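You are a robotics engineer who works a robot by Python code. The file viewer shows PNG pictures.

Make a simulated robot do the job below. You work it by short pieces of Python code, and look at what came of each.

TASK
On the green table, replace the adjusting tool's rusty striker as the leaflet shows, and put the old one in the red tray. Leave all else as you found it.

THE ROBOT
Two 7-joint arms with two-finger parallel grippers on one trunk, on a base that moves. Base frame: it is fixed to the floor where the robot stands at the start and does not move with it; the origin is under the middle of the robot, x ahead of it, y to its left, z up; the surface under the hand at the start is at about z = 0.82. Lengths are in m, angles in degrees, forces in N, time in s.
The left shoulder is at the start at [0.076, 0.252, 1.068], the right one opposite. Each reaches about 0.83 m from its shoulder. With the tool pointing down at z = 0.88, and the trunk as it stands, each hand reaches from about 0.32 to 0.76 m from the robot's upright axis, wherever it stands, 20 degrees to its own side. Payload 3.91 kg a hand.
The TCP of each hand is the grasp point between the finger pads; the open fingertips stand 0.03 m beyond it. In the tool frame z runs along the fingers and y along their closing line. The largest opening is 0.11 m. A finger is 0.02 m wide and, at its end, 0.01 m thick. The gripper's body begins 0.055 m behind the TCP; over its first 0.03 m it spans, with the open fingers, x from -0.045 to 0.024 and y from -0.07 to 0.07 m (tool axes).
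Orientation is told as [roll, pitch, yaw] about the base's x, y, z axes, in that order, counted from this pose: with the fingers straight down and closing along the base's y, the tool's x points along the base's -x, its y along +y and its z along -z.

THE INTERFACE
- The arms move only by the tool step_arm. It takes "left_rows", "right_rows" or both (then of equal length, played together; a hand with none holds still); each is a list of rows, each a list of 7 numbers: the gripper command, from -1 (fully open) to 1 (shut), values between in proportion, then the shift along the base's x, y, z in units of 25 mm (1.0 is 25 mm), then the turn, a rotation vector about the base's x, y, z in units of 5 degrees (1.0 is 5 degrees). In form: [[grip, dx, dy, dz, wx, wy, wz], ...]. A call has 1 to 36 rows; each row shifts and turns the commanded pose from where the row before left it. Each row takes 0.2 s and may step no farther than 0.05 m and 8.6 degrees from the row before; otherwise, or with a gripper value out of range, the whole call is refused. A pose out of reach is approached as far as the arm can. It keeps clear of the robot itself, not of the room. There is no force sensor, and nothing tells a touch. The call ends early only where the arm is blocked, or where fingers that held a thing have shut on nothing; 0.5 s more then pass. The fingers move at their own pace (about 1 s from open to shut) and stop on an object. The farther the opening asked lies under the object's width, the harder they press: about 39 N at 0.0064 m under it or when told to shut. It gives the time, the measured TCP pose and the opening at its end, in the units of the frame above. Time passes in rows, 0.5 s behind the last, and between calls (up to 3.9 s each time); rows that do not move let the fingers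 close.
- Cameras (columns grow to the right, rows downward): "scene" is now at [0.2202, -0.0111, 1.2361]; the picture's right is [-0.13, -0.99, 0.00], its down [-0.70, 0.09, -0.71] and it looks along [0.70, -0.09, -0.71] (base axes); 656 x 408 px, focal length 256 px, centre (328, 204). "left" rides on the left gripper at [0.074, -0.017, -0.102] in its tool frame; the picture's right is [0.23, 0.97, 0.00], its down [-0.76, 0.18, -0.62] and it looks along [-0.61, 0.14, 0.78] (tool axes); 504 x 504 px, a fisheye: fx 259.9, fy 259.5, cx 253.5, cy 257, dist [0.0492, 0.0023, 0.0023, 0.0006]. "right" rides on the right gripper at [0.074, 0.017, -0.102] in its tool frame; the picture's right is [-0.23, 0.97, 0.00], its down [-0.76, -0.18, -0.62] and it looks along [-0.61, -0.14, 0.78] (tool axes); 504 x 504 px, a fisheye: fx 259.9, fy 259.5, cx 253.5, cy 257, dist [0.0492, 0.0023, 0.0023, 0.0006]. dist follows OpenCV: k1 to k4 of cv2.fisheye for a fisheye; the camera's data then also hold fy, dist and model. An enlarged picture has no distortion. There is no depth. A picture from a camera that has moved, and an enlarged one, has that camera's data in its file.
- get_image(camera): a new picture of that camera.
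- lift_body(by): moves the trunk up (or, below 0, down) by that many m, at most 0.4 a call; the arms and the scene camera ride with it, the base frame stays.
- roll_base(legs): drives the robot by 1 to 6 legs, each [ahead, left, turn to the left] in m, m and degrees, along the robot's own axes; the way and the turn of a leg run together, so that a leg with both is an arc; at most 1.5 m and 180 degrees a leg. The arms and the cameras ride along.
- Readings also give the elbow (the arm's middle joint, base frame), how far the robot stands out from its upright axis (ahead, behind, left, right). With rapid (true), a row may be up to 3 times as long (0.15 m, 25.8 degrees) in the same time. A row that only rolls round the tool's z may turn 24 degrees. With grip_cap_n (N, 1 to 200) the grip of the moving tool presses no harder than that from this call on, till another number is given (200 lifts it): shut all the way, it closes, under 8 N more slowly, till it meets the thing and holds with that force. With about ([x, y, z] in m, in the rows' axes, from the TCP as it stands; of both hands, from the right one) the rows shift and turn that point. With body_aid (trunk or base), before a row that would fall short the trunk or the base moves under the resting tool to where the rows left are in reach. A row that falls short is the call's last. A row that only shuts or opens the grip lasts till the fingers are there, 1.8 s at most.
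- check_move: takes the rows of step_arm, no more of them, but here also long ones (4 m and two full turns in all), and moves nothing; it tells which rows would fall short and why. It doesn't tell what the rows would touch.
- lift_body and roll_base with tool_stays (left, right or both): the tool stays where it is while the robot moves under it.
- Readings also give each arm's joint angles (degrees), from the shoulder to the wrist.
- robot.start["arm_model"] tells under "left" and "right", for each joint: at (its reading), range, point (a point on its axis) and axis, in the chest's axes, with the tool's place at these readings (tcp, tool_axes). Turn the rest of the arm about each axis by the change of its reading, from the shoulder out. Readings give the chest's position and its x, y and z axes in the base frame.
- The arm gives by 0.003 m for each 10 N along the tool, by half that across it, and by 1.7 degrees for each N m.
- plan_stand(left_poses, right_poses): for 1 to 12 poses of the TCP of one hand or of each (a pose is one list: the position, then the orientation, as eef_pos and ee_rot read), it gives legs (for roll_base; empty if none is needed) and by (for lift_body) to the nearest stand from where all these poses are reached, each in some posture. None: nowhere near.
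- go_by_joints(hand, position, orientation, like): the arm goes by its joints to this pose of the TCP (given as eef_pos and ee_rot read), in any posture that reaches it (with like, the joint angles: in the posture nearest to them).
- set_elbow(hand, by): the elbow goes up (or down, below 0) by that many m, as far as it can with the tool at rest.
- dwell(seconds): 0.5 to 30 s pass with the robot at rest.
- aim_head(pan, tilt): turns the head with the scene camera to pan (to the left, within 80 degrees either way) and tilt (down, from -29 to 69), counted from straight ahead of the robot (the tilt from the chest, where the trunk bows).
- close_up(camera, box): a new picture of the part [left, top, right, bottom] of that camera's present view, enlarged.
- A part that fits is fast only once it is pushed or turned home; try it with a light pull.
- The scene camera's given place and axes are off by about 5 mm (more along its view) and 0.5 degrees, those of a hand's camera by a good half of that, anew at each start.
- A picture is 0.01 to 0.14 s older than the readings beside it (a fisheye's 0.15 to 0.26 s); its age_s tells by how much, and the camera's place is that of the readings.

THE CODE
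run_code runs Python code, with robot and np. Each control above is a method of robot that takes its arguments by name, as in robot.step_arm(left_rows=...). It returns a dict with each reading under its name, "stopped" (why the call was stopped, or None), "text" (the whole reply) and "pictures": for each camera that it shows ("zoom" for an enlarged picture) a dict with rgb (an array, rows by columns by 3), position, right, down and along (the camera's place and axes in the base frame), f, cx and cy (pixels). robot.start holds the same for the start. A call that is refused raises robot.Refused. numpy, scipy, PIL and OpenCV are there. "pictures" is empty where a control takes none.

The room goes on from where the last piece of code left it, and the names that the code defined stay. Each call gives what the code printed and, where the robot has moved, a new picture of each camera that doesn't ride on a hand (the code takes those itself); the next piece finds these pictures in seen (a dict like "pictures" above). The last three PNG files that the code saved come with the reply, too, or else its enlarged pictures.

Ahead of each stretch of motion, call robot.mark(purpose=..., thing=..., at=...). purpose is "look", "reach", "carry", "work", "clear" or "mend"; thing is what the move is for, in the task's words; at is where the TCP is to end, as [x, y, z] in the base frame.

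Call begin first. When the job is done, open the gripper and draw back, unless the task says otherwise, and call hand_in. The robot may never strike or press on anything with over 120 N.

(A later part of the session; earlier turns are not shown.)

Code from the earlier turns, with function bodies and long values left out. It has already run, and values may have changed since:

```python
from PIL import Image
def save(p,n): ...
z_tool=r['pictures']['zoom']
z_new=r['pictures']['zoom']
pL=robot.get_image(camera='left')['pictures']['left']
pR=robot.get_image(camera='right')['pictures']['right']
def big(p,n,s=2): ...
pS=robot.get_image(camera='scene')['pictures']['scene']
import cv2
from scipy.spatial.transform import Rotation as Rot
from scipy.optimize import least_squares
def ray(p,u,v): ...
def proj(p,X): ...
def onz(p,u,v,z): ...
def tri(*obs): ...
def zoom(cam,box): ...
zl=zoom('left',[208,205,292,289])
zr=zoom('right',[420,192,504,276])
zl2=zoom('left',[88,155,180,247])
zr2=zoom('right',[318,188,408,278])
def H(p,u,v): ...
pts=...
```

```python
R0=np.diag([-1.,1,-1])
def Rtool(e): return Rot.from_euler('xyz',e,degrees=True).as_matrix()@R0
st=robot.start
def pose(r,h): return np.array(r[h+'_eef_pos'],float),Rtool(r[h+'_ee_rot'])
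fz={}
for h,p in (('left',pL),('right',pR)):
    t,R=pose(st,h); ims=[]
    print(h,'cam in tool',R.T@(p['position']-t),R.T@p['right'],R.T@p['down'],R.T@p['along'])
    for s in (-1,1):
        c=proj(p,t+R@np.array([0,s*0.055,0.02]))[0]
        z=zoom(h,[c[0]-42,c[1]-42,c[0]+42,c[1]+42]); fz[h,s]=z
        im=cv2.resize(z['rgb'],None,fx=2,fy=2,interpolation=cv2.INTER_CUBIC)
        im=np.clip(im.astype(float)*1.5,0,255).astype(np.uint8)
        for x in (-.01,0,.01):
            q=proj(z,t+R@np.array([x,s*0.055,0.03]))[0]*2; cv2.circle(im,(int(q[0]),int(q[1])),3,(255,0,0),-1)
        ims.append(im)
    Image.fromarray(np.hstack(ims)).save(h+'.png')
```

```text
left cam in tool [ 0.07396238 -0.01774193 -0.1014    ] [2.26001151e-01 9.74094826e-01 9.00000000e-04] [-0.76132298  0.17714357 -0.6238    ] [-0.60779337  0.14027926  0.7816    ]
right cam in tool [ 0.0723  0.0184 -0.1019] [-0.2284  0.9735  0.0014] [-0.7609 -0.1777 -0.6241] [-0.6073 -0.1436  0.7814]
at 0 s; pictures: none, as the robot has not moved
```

View /workdir/runs/start0/left.png

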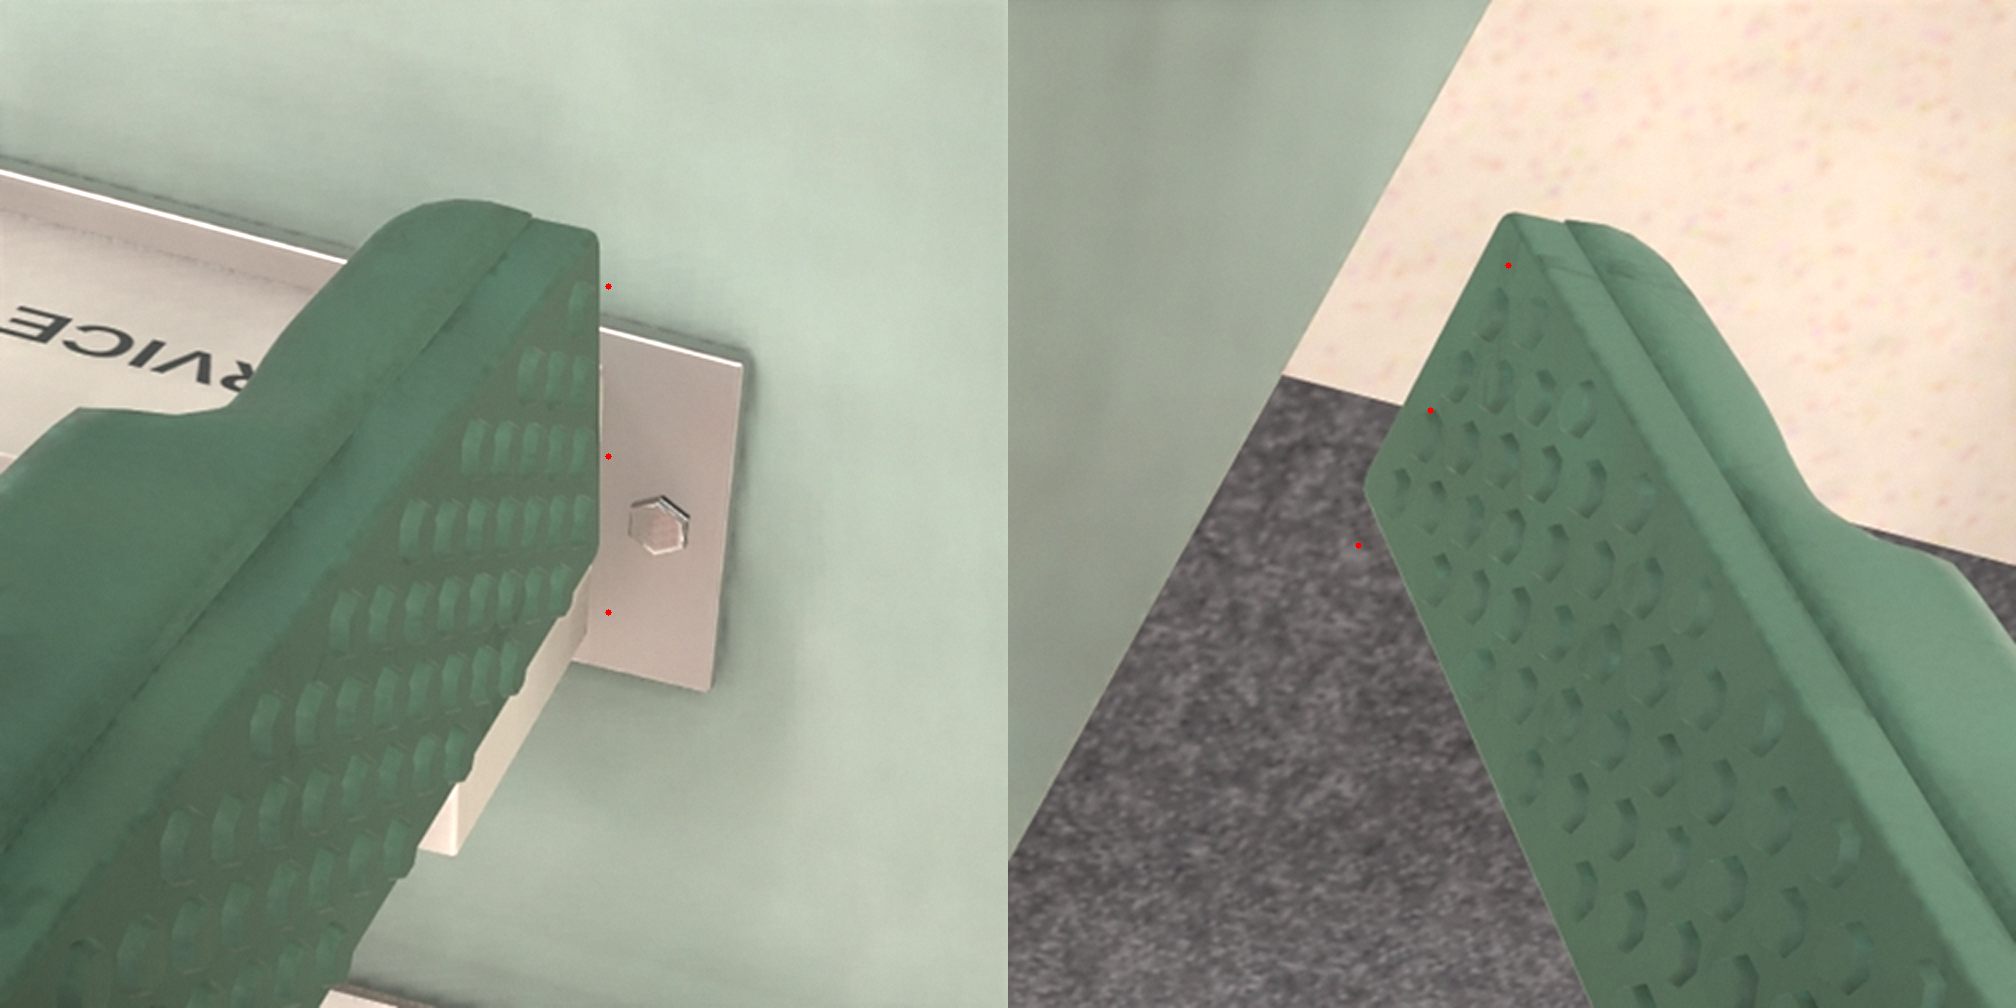

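View /workdir/runs/start0/right.png

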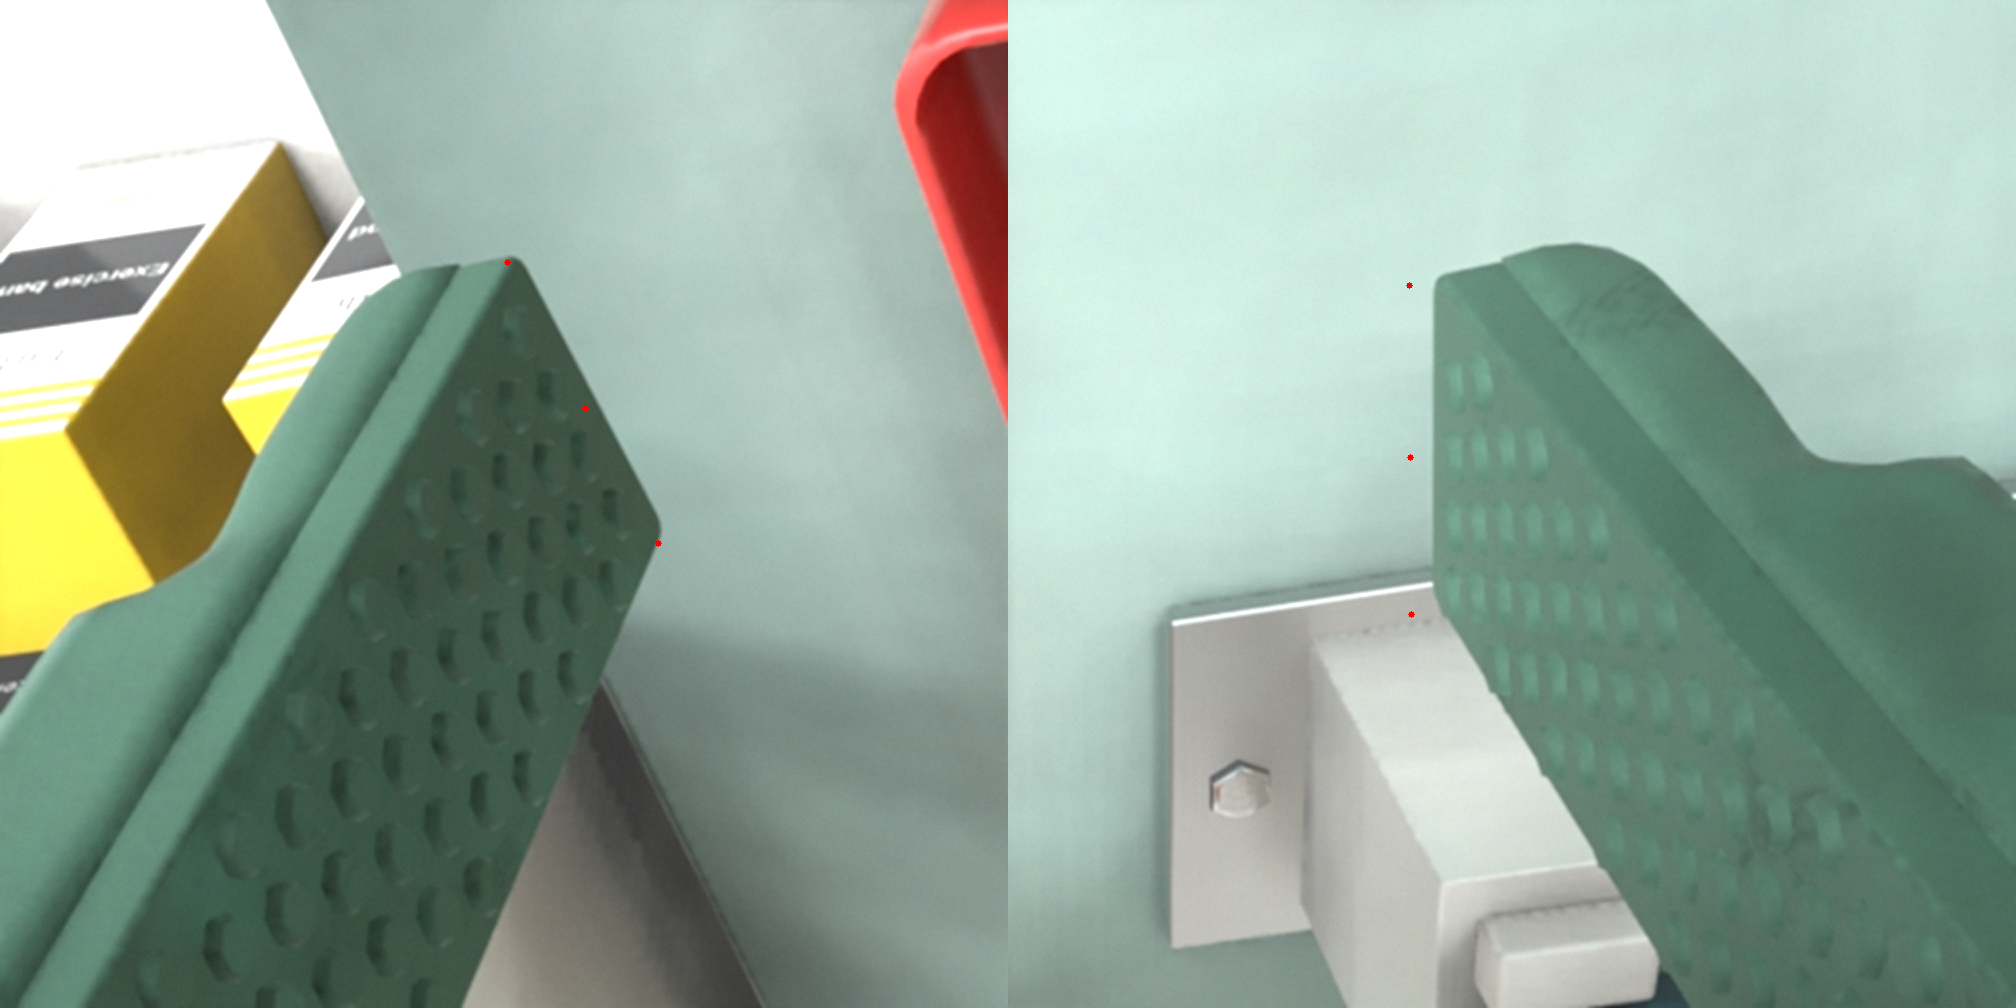

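```python
def camR(p): 
    M=np.stack([p['right'],p['down'],p['along']],1); U,_,V=np.linalg.svd(M); return U@V
def _o(M): U,_,V=np.linalg.svd(np.array(M).T); return U@V
MOUNT={'left':(np.array([0.074,-0.0174,-0.102]),_o([[0.2289,0.9734,0],[-0.7608,0.1788,-0.624],[-0.6073,0.143,0.7815]])),
       'right':(np.array([0.074,0.0174,-0.102]),_o([[-0.2289,0.9734,0],[-0.7608,-0.1788,-0.624],[-0.6073,-0.143,0.7815]]))}
def toolpose(p,h):
    R=camR(p)@MOUNT[h][1].T; return p['position']-R@MOUNT[h][0],R
CORR={c:np.zeros(6) for c in ('scene','left','right')}
def fix(p,c,corr=None):
    x=(corr or CORR)[c]; R=camR(p); q=dict(p); q['position']=p['position']+R@x[:3]
    R2=R@Rot.from_rotvec(x[3:]).as_matrix(); q['right'],q['down'],q['along']=R2.T; return q
OBS=[]
for k,o in pts.items():
    for c,(p,u,v) in zip(('left','right','scene'),o): OBS.append((k,c,p,u,v))
OBS+=[('plBL','left',*H(zl2,918,757)),('plBL','scene',*H(z_tool,338,538)),('plBR','right',*H(zr2,56,640)),('plBR','scene',*H(z_tool,909,506)),
      ('boxBL','left',*H(zl2,706,893)),('boxBL','scene',*H(z_tool,402,346)),('boxBR','right',*H(zr2,284,842)),('boxBR','scene',*H(z_tool,838,322))]
FOBS=[('left',fz['left',-1],1,-1,598,230),('left',fz['left',-1],-1,-1,598,556),('left',fz['left',1],1,1,503,208),('left',fz['left',1],-1,1,355,487),
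      ('right',fz['right',-1],1,-1,519,254),('right',fz['right',-1],-1,-1,663,530),('right',fz['right',1],1,1,427,275),('right',fz['right',1],-1,1,427,604)]
def BA(verbose=True):
    global CORR,P3,FG
    names=sorted({o[0] for o in OBS if sum(q[0]==o[0] for q in OBS)>1})
    X0=[tri(*[(o[2],o[3],o[4]) for o in OBS if o[0]==n])[0] for n in names]
    def un(x): return {c:x[6*i:6*i+6] for i,c in enumerate(('scene','left','right'))},x[18:21],dict(zip(names,x[21:].reshape(-1,3)))
    def res(x):
        C,f,P=un(x); r=[]
        for n,c,p,u,v in OBS:
            if n in P: r+=list((proj(fix(p,c,C),P[n])[0]-[u,v])/0.8)
        for h,p,sx,sy,u,v in FOBS:
            t,R=toolpose(p,h); X=t+R@np.array([sx*(0.01+f[0]),sy*(0.055+f[1]),0.03+f[2]])
            r+=list((proj(fix(p,h,C),X)[0]-[u/2,v/2])/1.5)
        for c in C:
            s=1 if c=='scene' else .55
            r+=list(C[c][:3]/(0.004*s))+list(C[c][3:]/np.radians(0.4*s))
        r+=list(f/0.0004); return np.array(r)
    s=least_squares(res,np.r_[np.zeros(21),np.ravel(X0)],x_scale=1e-3)
    CORR,FG,P3=un(s.x)
    if verbose:
        print('rms',np.sqrt(np.mean(s.fun**2)),'max',np.abs(s.fun).max(),'FG',FG.round(4))
        for c in CORR: print(c,(CORR[c][:3]*1000).round(1),np.degrees(CORR[c][3:]).round(2))
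        for n in P3: print(n,P3[n].round(4))
BA()
AX=np.mean([P3[k] for k in ('plFR','plFL','plBR','plBL')],0); print('axis',AX,(P3['boxFR']+P3['boxBL'])/2)
zt=fix(z_tool,'scene')
def onx(p,u,v,x):
    o,d=ray(p,u,v); return o+d*(x-o[0])/d[0]
print('sleeve bottom front',onx(zt,627/2,389/2,AX[0]-0.014),'knob bottom front',onx(zt,624/2,264/2,AX[0]-0.0185),'knob cyl top',onx(zt,622/2,222/2,AX[0]-0.0185),'body at box',onx(zt,630/2,461/2,AX[0]-0.011))
print('knob sides',onx(zt,515/2,160/2,AX[0]),onx(zt,727/2,160/2,AX[0]))
S=fix(pS,'scene')
for n,(u,v),z in [('tray',(755,400),.845),('tray',(860,396),.845),('tray',(912,503),.845),('tray',(785,516),.845),('leaf',(508,392),.818),('leaf',(860,386),.818),('tab',(248,640),.818),('tab',(1034,583),.818)]: print(n,onz(S,u/2,v/2,z).round(3))
```

```text
rms 0.4318432826023969 max 1.1849641996881328 FG [-0.0002  0.0002  0.    ]
scene [ 0.6  3.  -2.6] [ 0.27 -0.09  0.  ]
left [-0.6  2.6  1. ] [-0.03 -0.03  0.15]
right [0.4 1.6 1.6] [ 0.03 -0.02 -0.06]
blkBR [0.627  0.1076 0.8307]
blkFL [0.5907 0.22   0.8293]
blkFR [0.5839 0.11   0.8298]
boxBL [ 5.825e-01 -7.000e-04  8.849e-01]
boxBR [ 0.5766 -0.0904  0.8864]
boxFR [ 0.5295 -0.0874  0.8858]
hole [0.6072 0.1337 0.8302]
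plBL [0.5903 0.0186 0.8198]
plBR [ 0.582  -0.1106  0.8211]
plFL [0.5308 0.0219 0.8201]
plFR [ 0.5233 -0.1072  0.8211]
shoulder [0.6108 0.194  0.8419]
tip [0.6107 0.194  0.8863]
axis [ 0.55658902 -0.04431389  0.82052688] [ 0.5559884  -0.04407599  0.88534833]
sleeve bottom front [ 0.54258902 -0.043028    0.90687928] knob bottom front [ 0.53808902 -0.04261474  0.94281645] knob cyl top [ 0.53808902 -0.04244914  0.95271773] body at box [ 0.54558902 -0.04355513  0.88378677]
knob sides [ 0.55658902 -0.0253059   0.95336968] [ 0.55658902 -0.06368118  0.9491237 ]
tray [ 0.605 -0.172  0.845]
tray [ 0.596 -0.289  0.845]
tray [ 0.454 -0.278  0.845]
tray [ 0.456 -0.159  0.845]
leaf [0.684 0.106 0.818]
leaf [ 0.639 -0.316  0.818]
tab [0.417 0.29  0.818]
tab [ 0.379 -0.36   0.818]
at 0 s; pictures: none, as the robot has not moved
```

```python
CMD={'left':toolpose(pL,'left')[0].copy(),'right':toolpose(pR,'right')[0].copy()}; YAW={'left':0.,'right':0.}; G={'left':-1.,'right':-1.}
print(CMD)
def gw(w): return float(np.clip(1-w/0.055,-1,1))
def path(h,wps,yaw=None,g=None,n=None,v=0.03,rad=0.03,gat=0):
    """smooth rows through waypoints with rounded corners and eased ends"""
    P=[CMD[h]]+[np.array(w,float) for w in wps]; D=[P[0]]
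    for i in range(1,len(P)-1):
        a,b,c=P[i-1:i+2]; la,lc=np.linalg.norm(a-b),np.linalg.norm(c-b)
        ra=min(rad,la*(.5 if i>1 else .9)); rc=min(rad,lc*(.5 if i<len(P)-2 else .9))
        A=b+(a-b)/la*ra; C=b+(c-b)/lc*rc
        D+=[(1-t)**2*A+2*t*(1-t)*b+t*t*C for t in np.linspace(0,1,15)]
    D=np.array(D+[P[-1]]); s=np.r_[0,np.cumsum(np.linalg.norm(np.diff(D,axis=0),axis=1))]
    dy=0 if yaw is None else yaw-YAW[h]
    if n is None: n=int(max(2,np.ceil(s[-1]/v)+2,np.ceil(abs(dy)/8)+2))
    w=np.minimum(np.minimum(np.arange(n)+1,n-np.arange(n))/3,1); u=np.r_[0,np.cumsum(w)]/w.sum()
    Q=np.stack([np.interp(u*s[-1],s,D[:,k]) for k in range(3)],1)
    g1=G[h] if g is None else g
    return [[float(g1 if i>=gat else G[h]),*map(float,(Q[i+1]-Q[i])/0.025),0.,0.,float(dy*(u[i+1]-u[i])/5)] for i in range(n)]
def hold(g,n=1): return [[float(g),0,0,0,0,0,0] for _ in range(n)]
def run(left=None,right=None,**kw):
    global last
    a={}
    if left and right:
        n=max(len(left),len(right)); left=left+hold(left[-1][0],n-len(left)); right=right+hold(right[-1][0],n-len(right))
    if left: a['left_rows']=left
    if right: a['right_rows']=right
    last=r=robot.step_arm(**a,**kw)
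    for h,rows in (('left',left),('right',right)):
        if rows:
            A=np.array(rows); CMD[h]=CMD[h]+A[:,1:4].sum(0)*.025; YAW[h]+=A[:,6].sum()*5; G[h]=rows[-1][0]
            print(h,'cmd',CMD[h].round(4),round(YAW[h],1),'read',r[h+'_eef_pos'],r[h+'_ee_rot'],'w',r[h+'_width'],'j',r[h+'_joint angles'])
    print('t',r['time'],'stopped',r['stopped']); return r
def look(h):
    p=robot.get_image(camera=h)['pictures'][h]; t,R=toolpose(p,h)
    print(h,'cam-derived',t.round(4),Rot.from_matrix(R@R0).as_euler('xyz',degrees=True).round(2),'minus cmd mm',((t-CMD[h])*1000).round(2)); return p
def zat(c,X,half=42,p=None):
    p=p or robot.get_image(camera=c)['pictures'][c]; u,v=proj(fix(p,c),X)[0]
    hv=half if c!='scene' else half*408/656
    return zoom(c,[u-half,v-hv,u+half,v+hv])
def circ(c,r,n=48): a=np.linspace(0,2*np.pi,n,endpoint=False); return np.array(c)+r*np.stack([np.cos(a),np.sin(a),0*a],1)
def show(z,c,name,sets=(),gain=1,gam=1):
    im=cv2.resize(z['rgb'],None,fx=2,fy=2,interpolation=cv2.INTER_CUBIC); im=np.clip(255*(im/255.)**gam*gain,0,255).astype(np.uint8)
    for X in sets:
        for q in proj(fix(z,c),X)*2: cv2.circle(im,(int(round(q[0])),int(round(q[1]))),1,(255,0,0),-1)
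    Image.fromarray(im).save(name)
tgt=[0.5563,-0.0442,1.005]
rows=path('right',[[0.54,-0.058,1.045],tgt],g=gw(0.065))
print(len(rows),robot.check_move(right_rows=rows+[[0,0,0,-3,0,0,0]])['text'])
robot.mark(purpose='reach',thing="adjusting tool's cap",at=[0.5563,-0.0442,0.970])
run(right=rows); p1=look('right'); big(p1,'a.png')
z1=zat('right',[*AX[:2],0.92],half=85,p=p1); show(z1,'right','b.png',[circ([*AX[:2],0.943],.0185),circ([*AX[:2],0.953],.0185),circ([*AX[:2],0.907],.014)],gam=.7)
```

```text
{'left': array([0.41439481, 0.1232312 , 1.08598453]), 'right': array([ 0.39259617, -0.18339306,  1.05481314])}
10 every row is in reach
right cmd [ 0.5563 -0.0442  1.005 ] 0.0 read [0.5548, -0.0427, 1.0038] [0.0, 0.0, 0.0] w 0.0645 j [135.1, 14.2, -87.4, 77.5, -78.7, 98.4, -115.6]
t 2.5 stopped None
right cam-derived [ 0.5557 -0.0443  1.0046] [-0.03  0.08  0.13] minus cmd mm [-0.6  -0.08 -0.39]
at 2 s; pictures: scene, a.png, b.png
```

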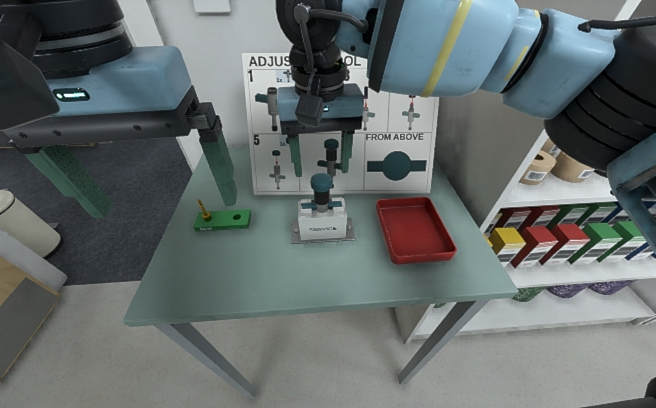

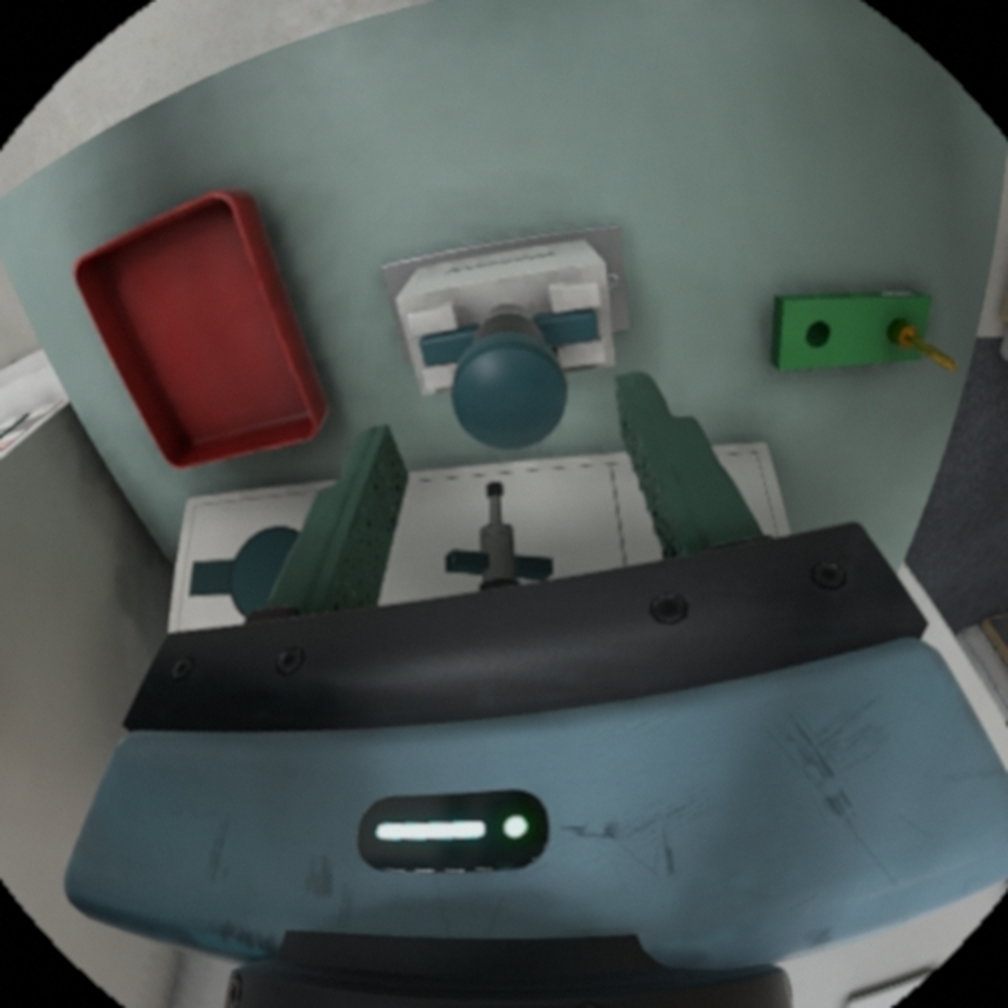

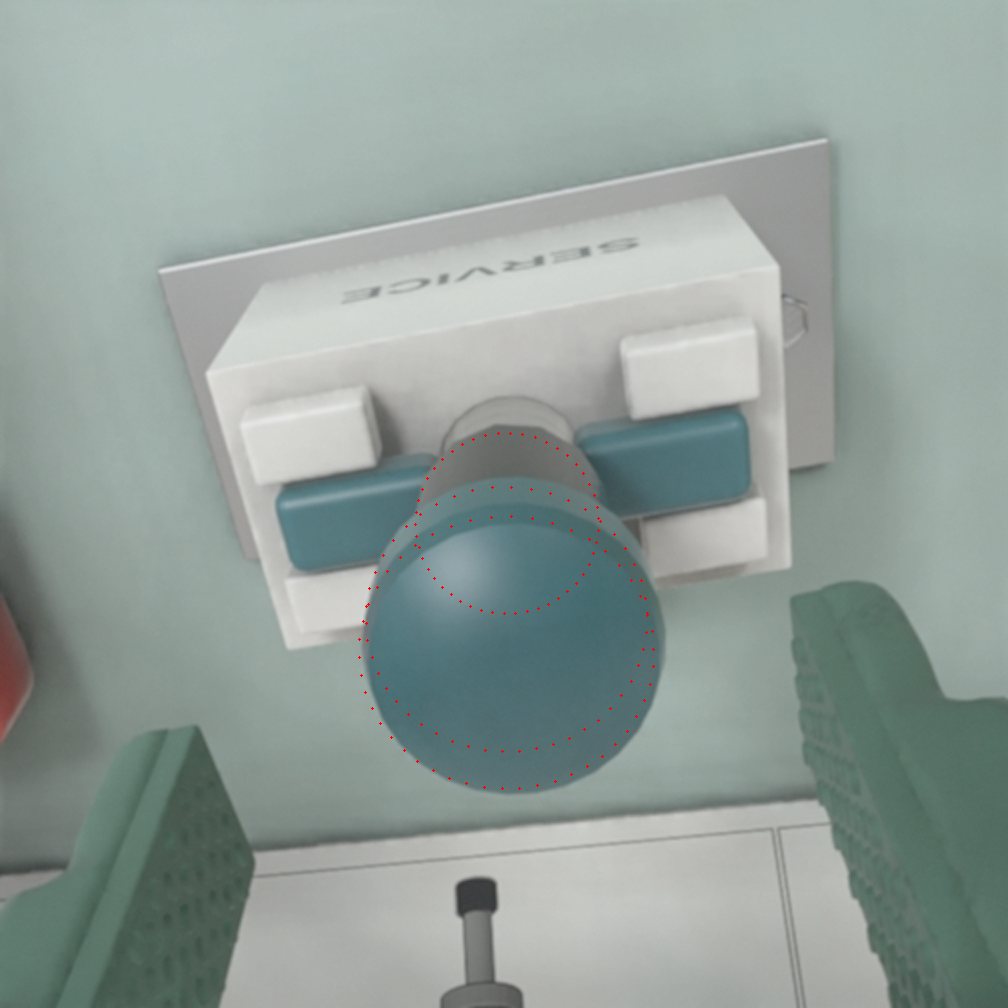

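```python
OBS+=[('plFR','right',*H(z1,158,271)),('plFL','right',*H(z1,828,140)),('plBL','right',*H(z1,833,461)),('plBR','right',*H(z1,245,560)),
 ('boxFR','right',*H(z1,207,373)),('boxFL','right',*H(z1,779,265)),('boxBL','right',*H(z1,791,568)),('boxBR','right',*H(z1,287,650)),('boxFL','scene',*H(z_tool,400,520))]
BA()
print(np.mean([P3[k] for k in ('boxFR','boxFL','boxBR','boxBL')],0))
for i in range(2): look('right')
print(seen['scene']['position'],seen['scene']['along'])
z1b=zat('right',[0.609,0.165,0.845],half=52,p=p1); show(z1b,'right','a.png',[np.array([P3[k] for k in ('tip','shoulder','hole','blkFR','blkFL','blkBR')])])
zs=zoom('scene',[355,128,445,198]); show(zs,'scene','b.png')
```

```text
rms 0.4444560534547194 max 1.2337102331711947 FG [-0.0002  0.0001  0.    ]
scene [-0.   3.  -2.7] [ 0.27 -0.13  0.04]
left [-1.   2.5  1.2] [-0.07  0.11  0.16]
right [-0.2  1.7  1.8] [ 0.03  0.19 -0.06]
blkBR [0.6263 0.1084 0.8317]
blkFL [0.5895 0.2202 0.8311]
blkFR [0.5833 0.1107 0.8308]
boxBL [5.825e-01 2.000e-04 8.851e-01]
boxBR [ 0.5773 -0.0895  0.8858]
boxFL [0.5346 0.0029 0.8855]
boxFR [ 0.5298 -0.0867  0.8855]
hole [0.6063 0.1344 0.8314]
plBL [0.5899 0.0195 0.8204]
plBR [ 0.5821 -0.1096  0.8211]
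plFL [0.5306 0.0228 0.8206]
plFR [ 0.5235 -0.1063  0.8208]
shoulder [0.6097 0.1943 0.8434]
tip [0.6095 0.1942 0.8877]
[ 0.55605882 -0.04326375  0.88547421]
right cam-derived [ 0.5557 -0.0443  1.0046] [-0.03  0.08  0.13] minus cmd mm [-0.6  -0.08 -0.39]
right cam-derived [ 0.5557 -0.0443  1.0046] [-0.03  0.08  0.13] minus cmd mm [-0.6  -0.08 -0.39]
[ 0.2205 -0.011   1.2353] [ 0.7004 -0.0937 -0.7076]
at 2 s; pictures: a.png, b.png
```

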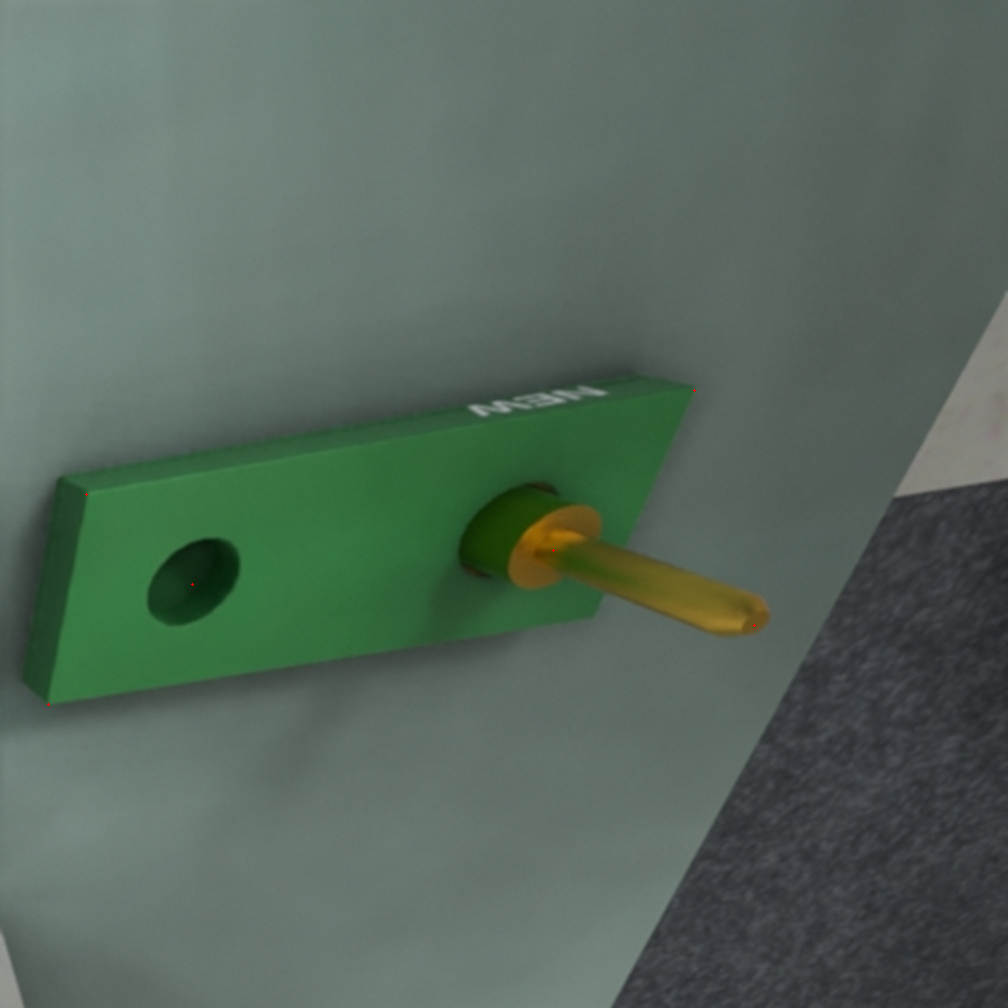

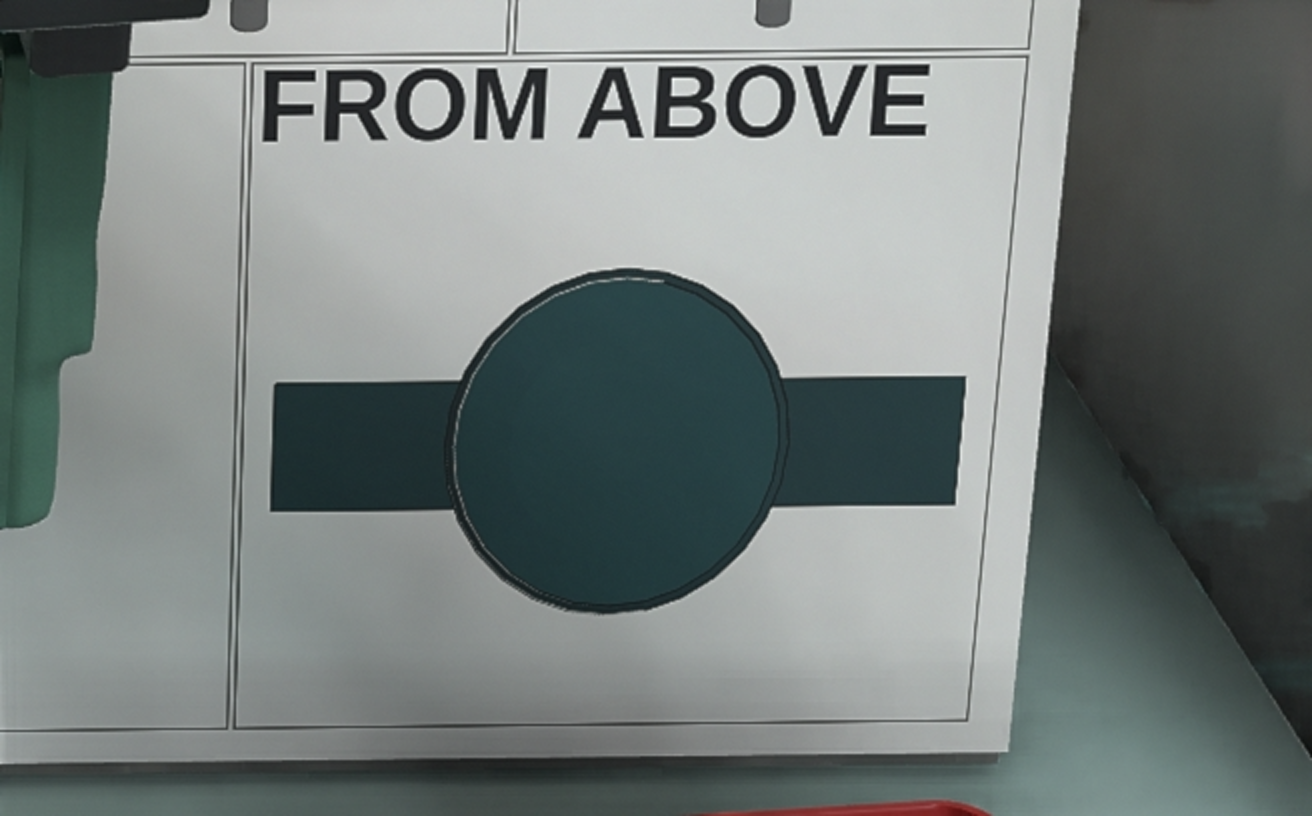

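```python
AX=np.array([0.5561,-0.0433])
show(z1,'right','a.png',[circ([*AX,0.9425],.019),circ([*AX,0.9525],.019),circ([*AX,0.9065],.0142),circ([*AX,0.8855],.011)],gam=.7)
robot.mark(purpose='reach',thing="adjusting tool's cap",at=[0.5566,-0.0432,0.9735])
run(right=path('right',[[0.5566,-0.0432,0.9735]],n=4)+hold(1,1),grip_cap_n=30)
p2=look('right')
z2=zat('right',[*AX,0.93],half=95,p=p2); show(z2,'right','b.png',[circ([*AX,0.9425],.019),circ([*AX,0.9525],.019),circ([*AX,0.9065],.0142),np.array([P3[k] for k in ('boxFR','boxFL','plFR','plFL')])],gam=.7)
SB=[266,160,376,228]
s2=zoom('scene',SB); show(s2,'scene','c.png',gam=.7); print(s2['position'])
```

```text
right cmd [ 0.5566 -0.0432  0.9735] 0.0 read [0.5532, -0.0437, 0.9724] [0.0, 0.0, -0.1] w 0.037 j [132.3, 14.8, -88.6, 79.5, -80.9, 95.7, -114.7]
t 4.9 stopped None
right cam-derived [ 0.5561 -0.0425  0.9731] [0.01 0.12 0.03] minus cmd mm [-0.5   0.65 -0.36]
[ 0.2204 -0.0111  1.2353]
at 5 s; pictures: scene, a.png, b.png, c.png
```

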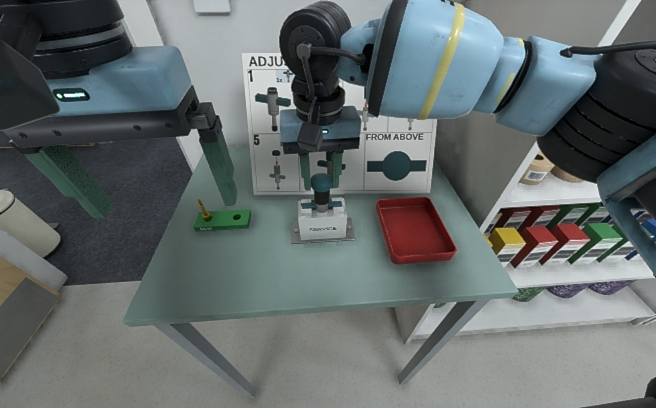

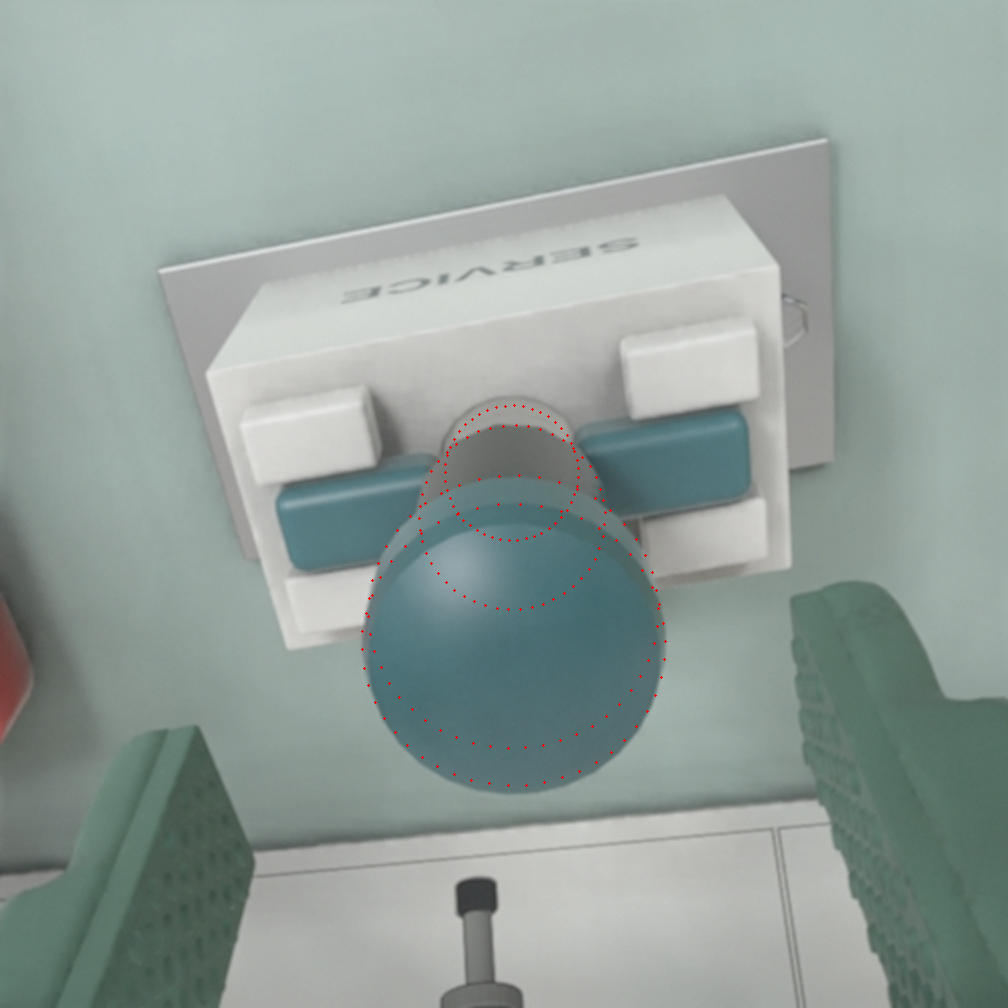

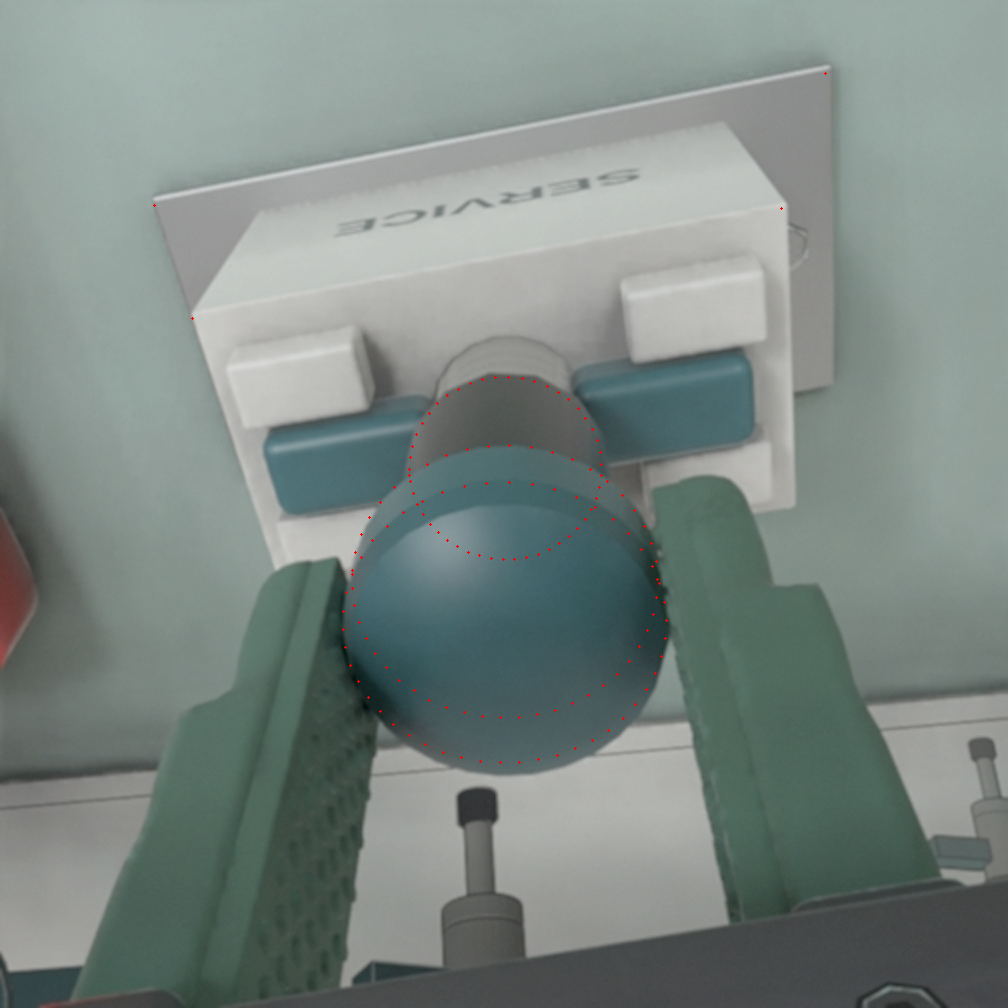

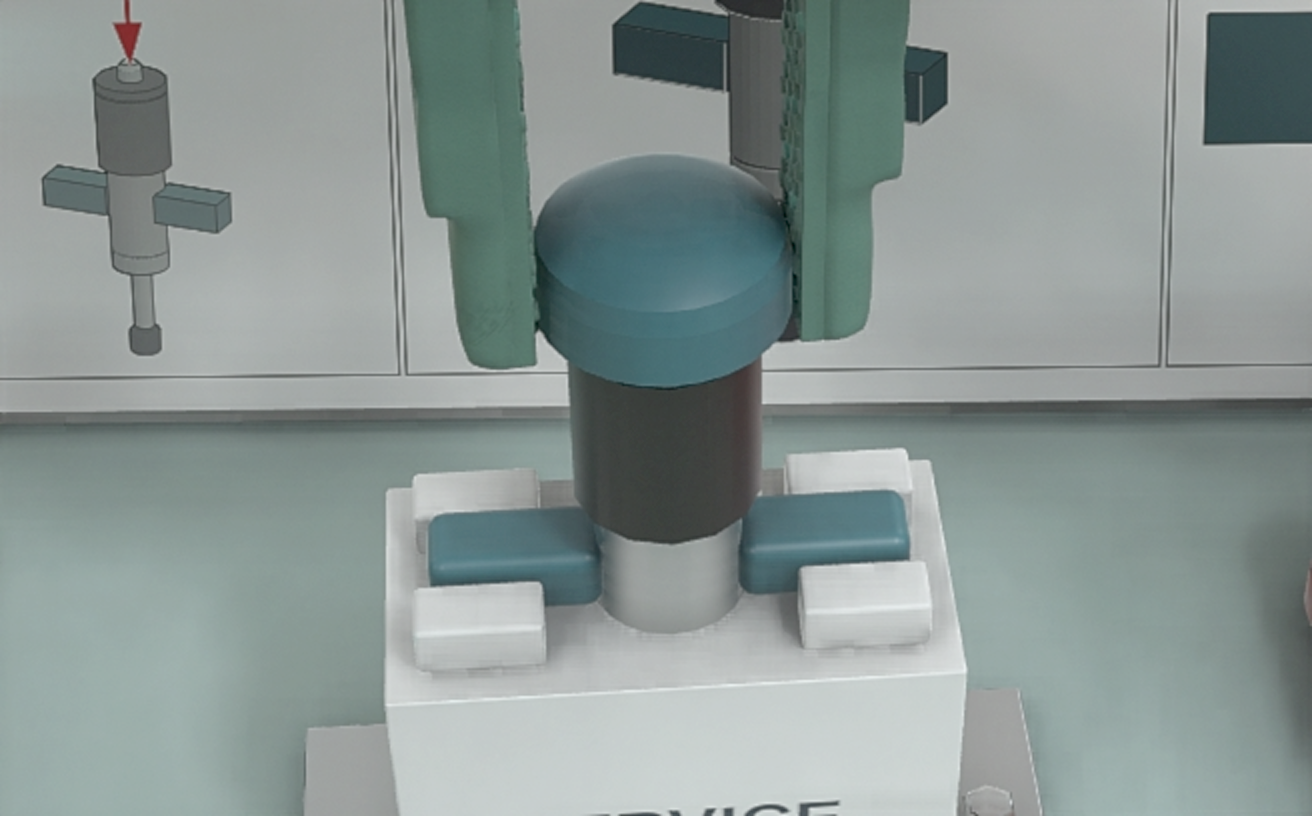

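```python
CAP_ON=CMD['right'].copy()
robot.mark(purpose='work',thing="adjusting tool's cap",at=list(CAP_ON+[0,0,0.006]))
run(right=path('right',[CAP_ON+[0,0,0.006]],n=3))
p3=look('right')
s3=zoom('scene',SB); show(s3,'scene','c.png',gam=.7); print(s3['position'])
```

```text
right cmd [ 0.5566 -0.0432  0.9795] 0.0 read [0.5547, -0.0431, 0.9788] [0.0, 0.0, 0.0] w 0.037 j [133.4, 14.7, -89.3, 79.3, -79.8, 95.6, -114.8]
t 6.1 stopped None
right cam-derived [ 0.5544 -0.0425  0.9797] [0.06 0.05 0.05] minus cmd mm [-2.17  0.66  0.22]
[ 0.2204 -0.0111  1.236 ]
at 6 s; pictures: scene, c.png
```

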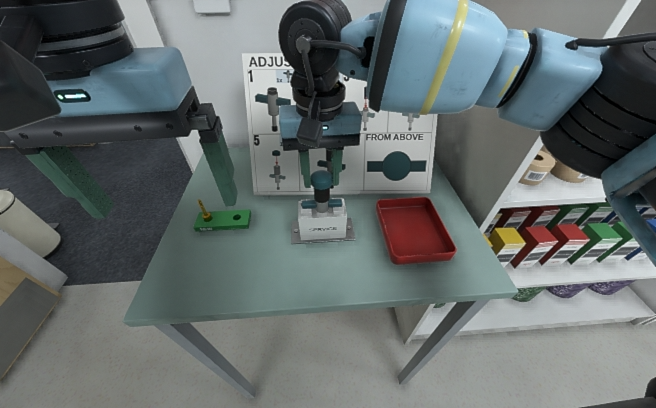

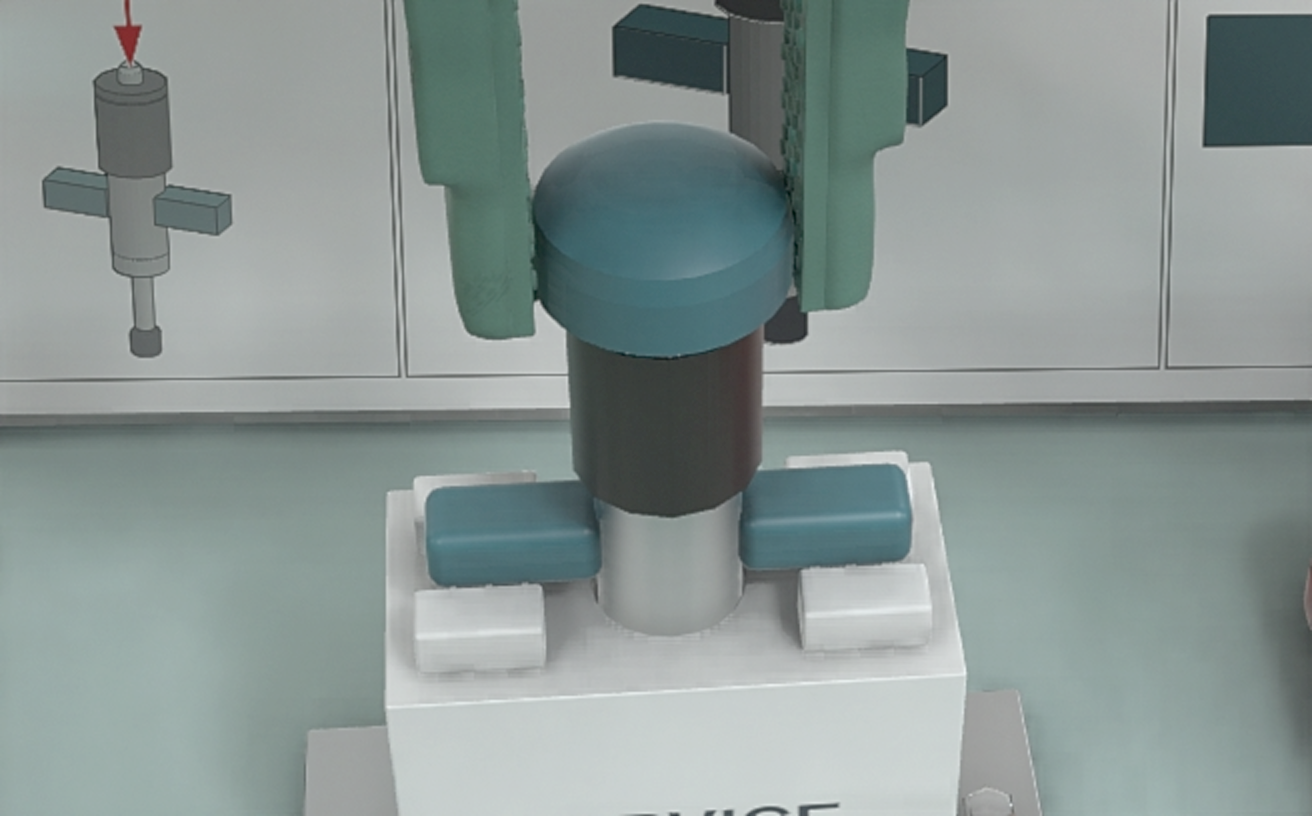

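```python
robot.mark(purpose='work',thing="adjusting tool's cap",at=list(CAP_ON))
rows=path('right',[CAP_ON],n=2)+[[1,0,0,0,0,0,0.6],[1,0,0,0,0,0,0.8],[1,0,0,0,0,0,0.6]]
run(right=rows)
p4=look('right')
s4=zoom('scene',SB); show(s4,'scene','c.png',gam=.6); print(s4['position'])
z4=zat('right',[*AX,0.93],half=95,p=p4); show(z4,'right','b.png',gam=.7)
```

```text
right cmd [ 0.5566 -0.0432  0.9735] 10.0 read [0.556, -0.0439, 0.9722] [0.1, 0.2, 10.0] w 0.037 j [132.3, 14.7, -88.8, 79.3, -80.6, 95.6, -124.9]
t 7.5 stopped None
right cam-derived [ 0.5578 -0.0432  0.9734] [-0.03  0.14 10.11] minus cmd mm [ 1.17 -0.04 -0.07]
[ 0.2204 -0.011   1.236 ]
at 7 s; pictures: scene, c.png, b.png
```

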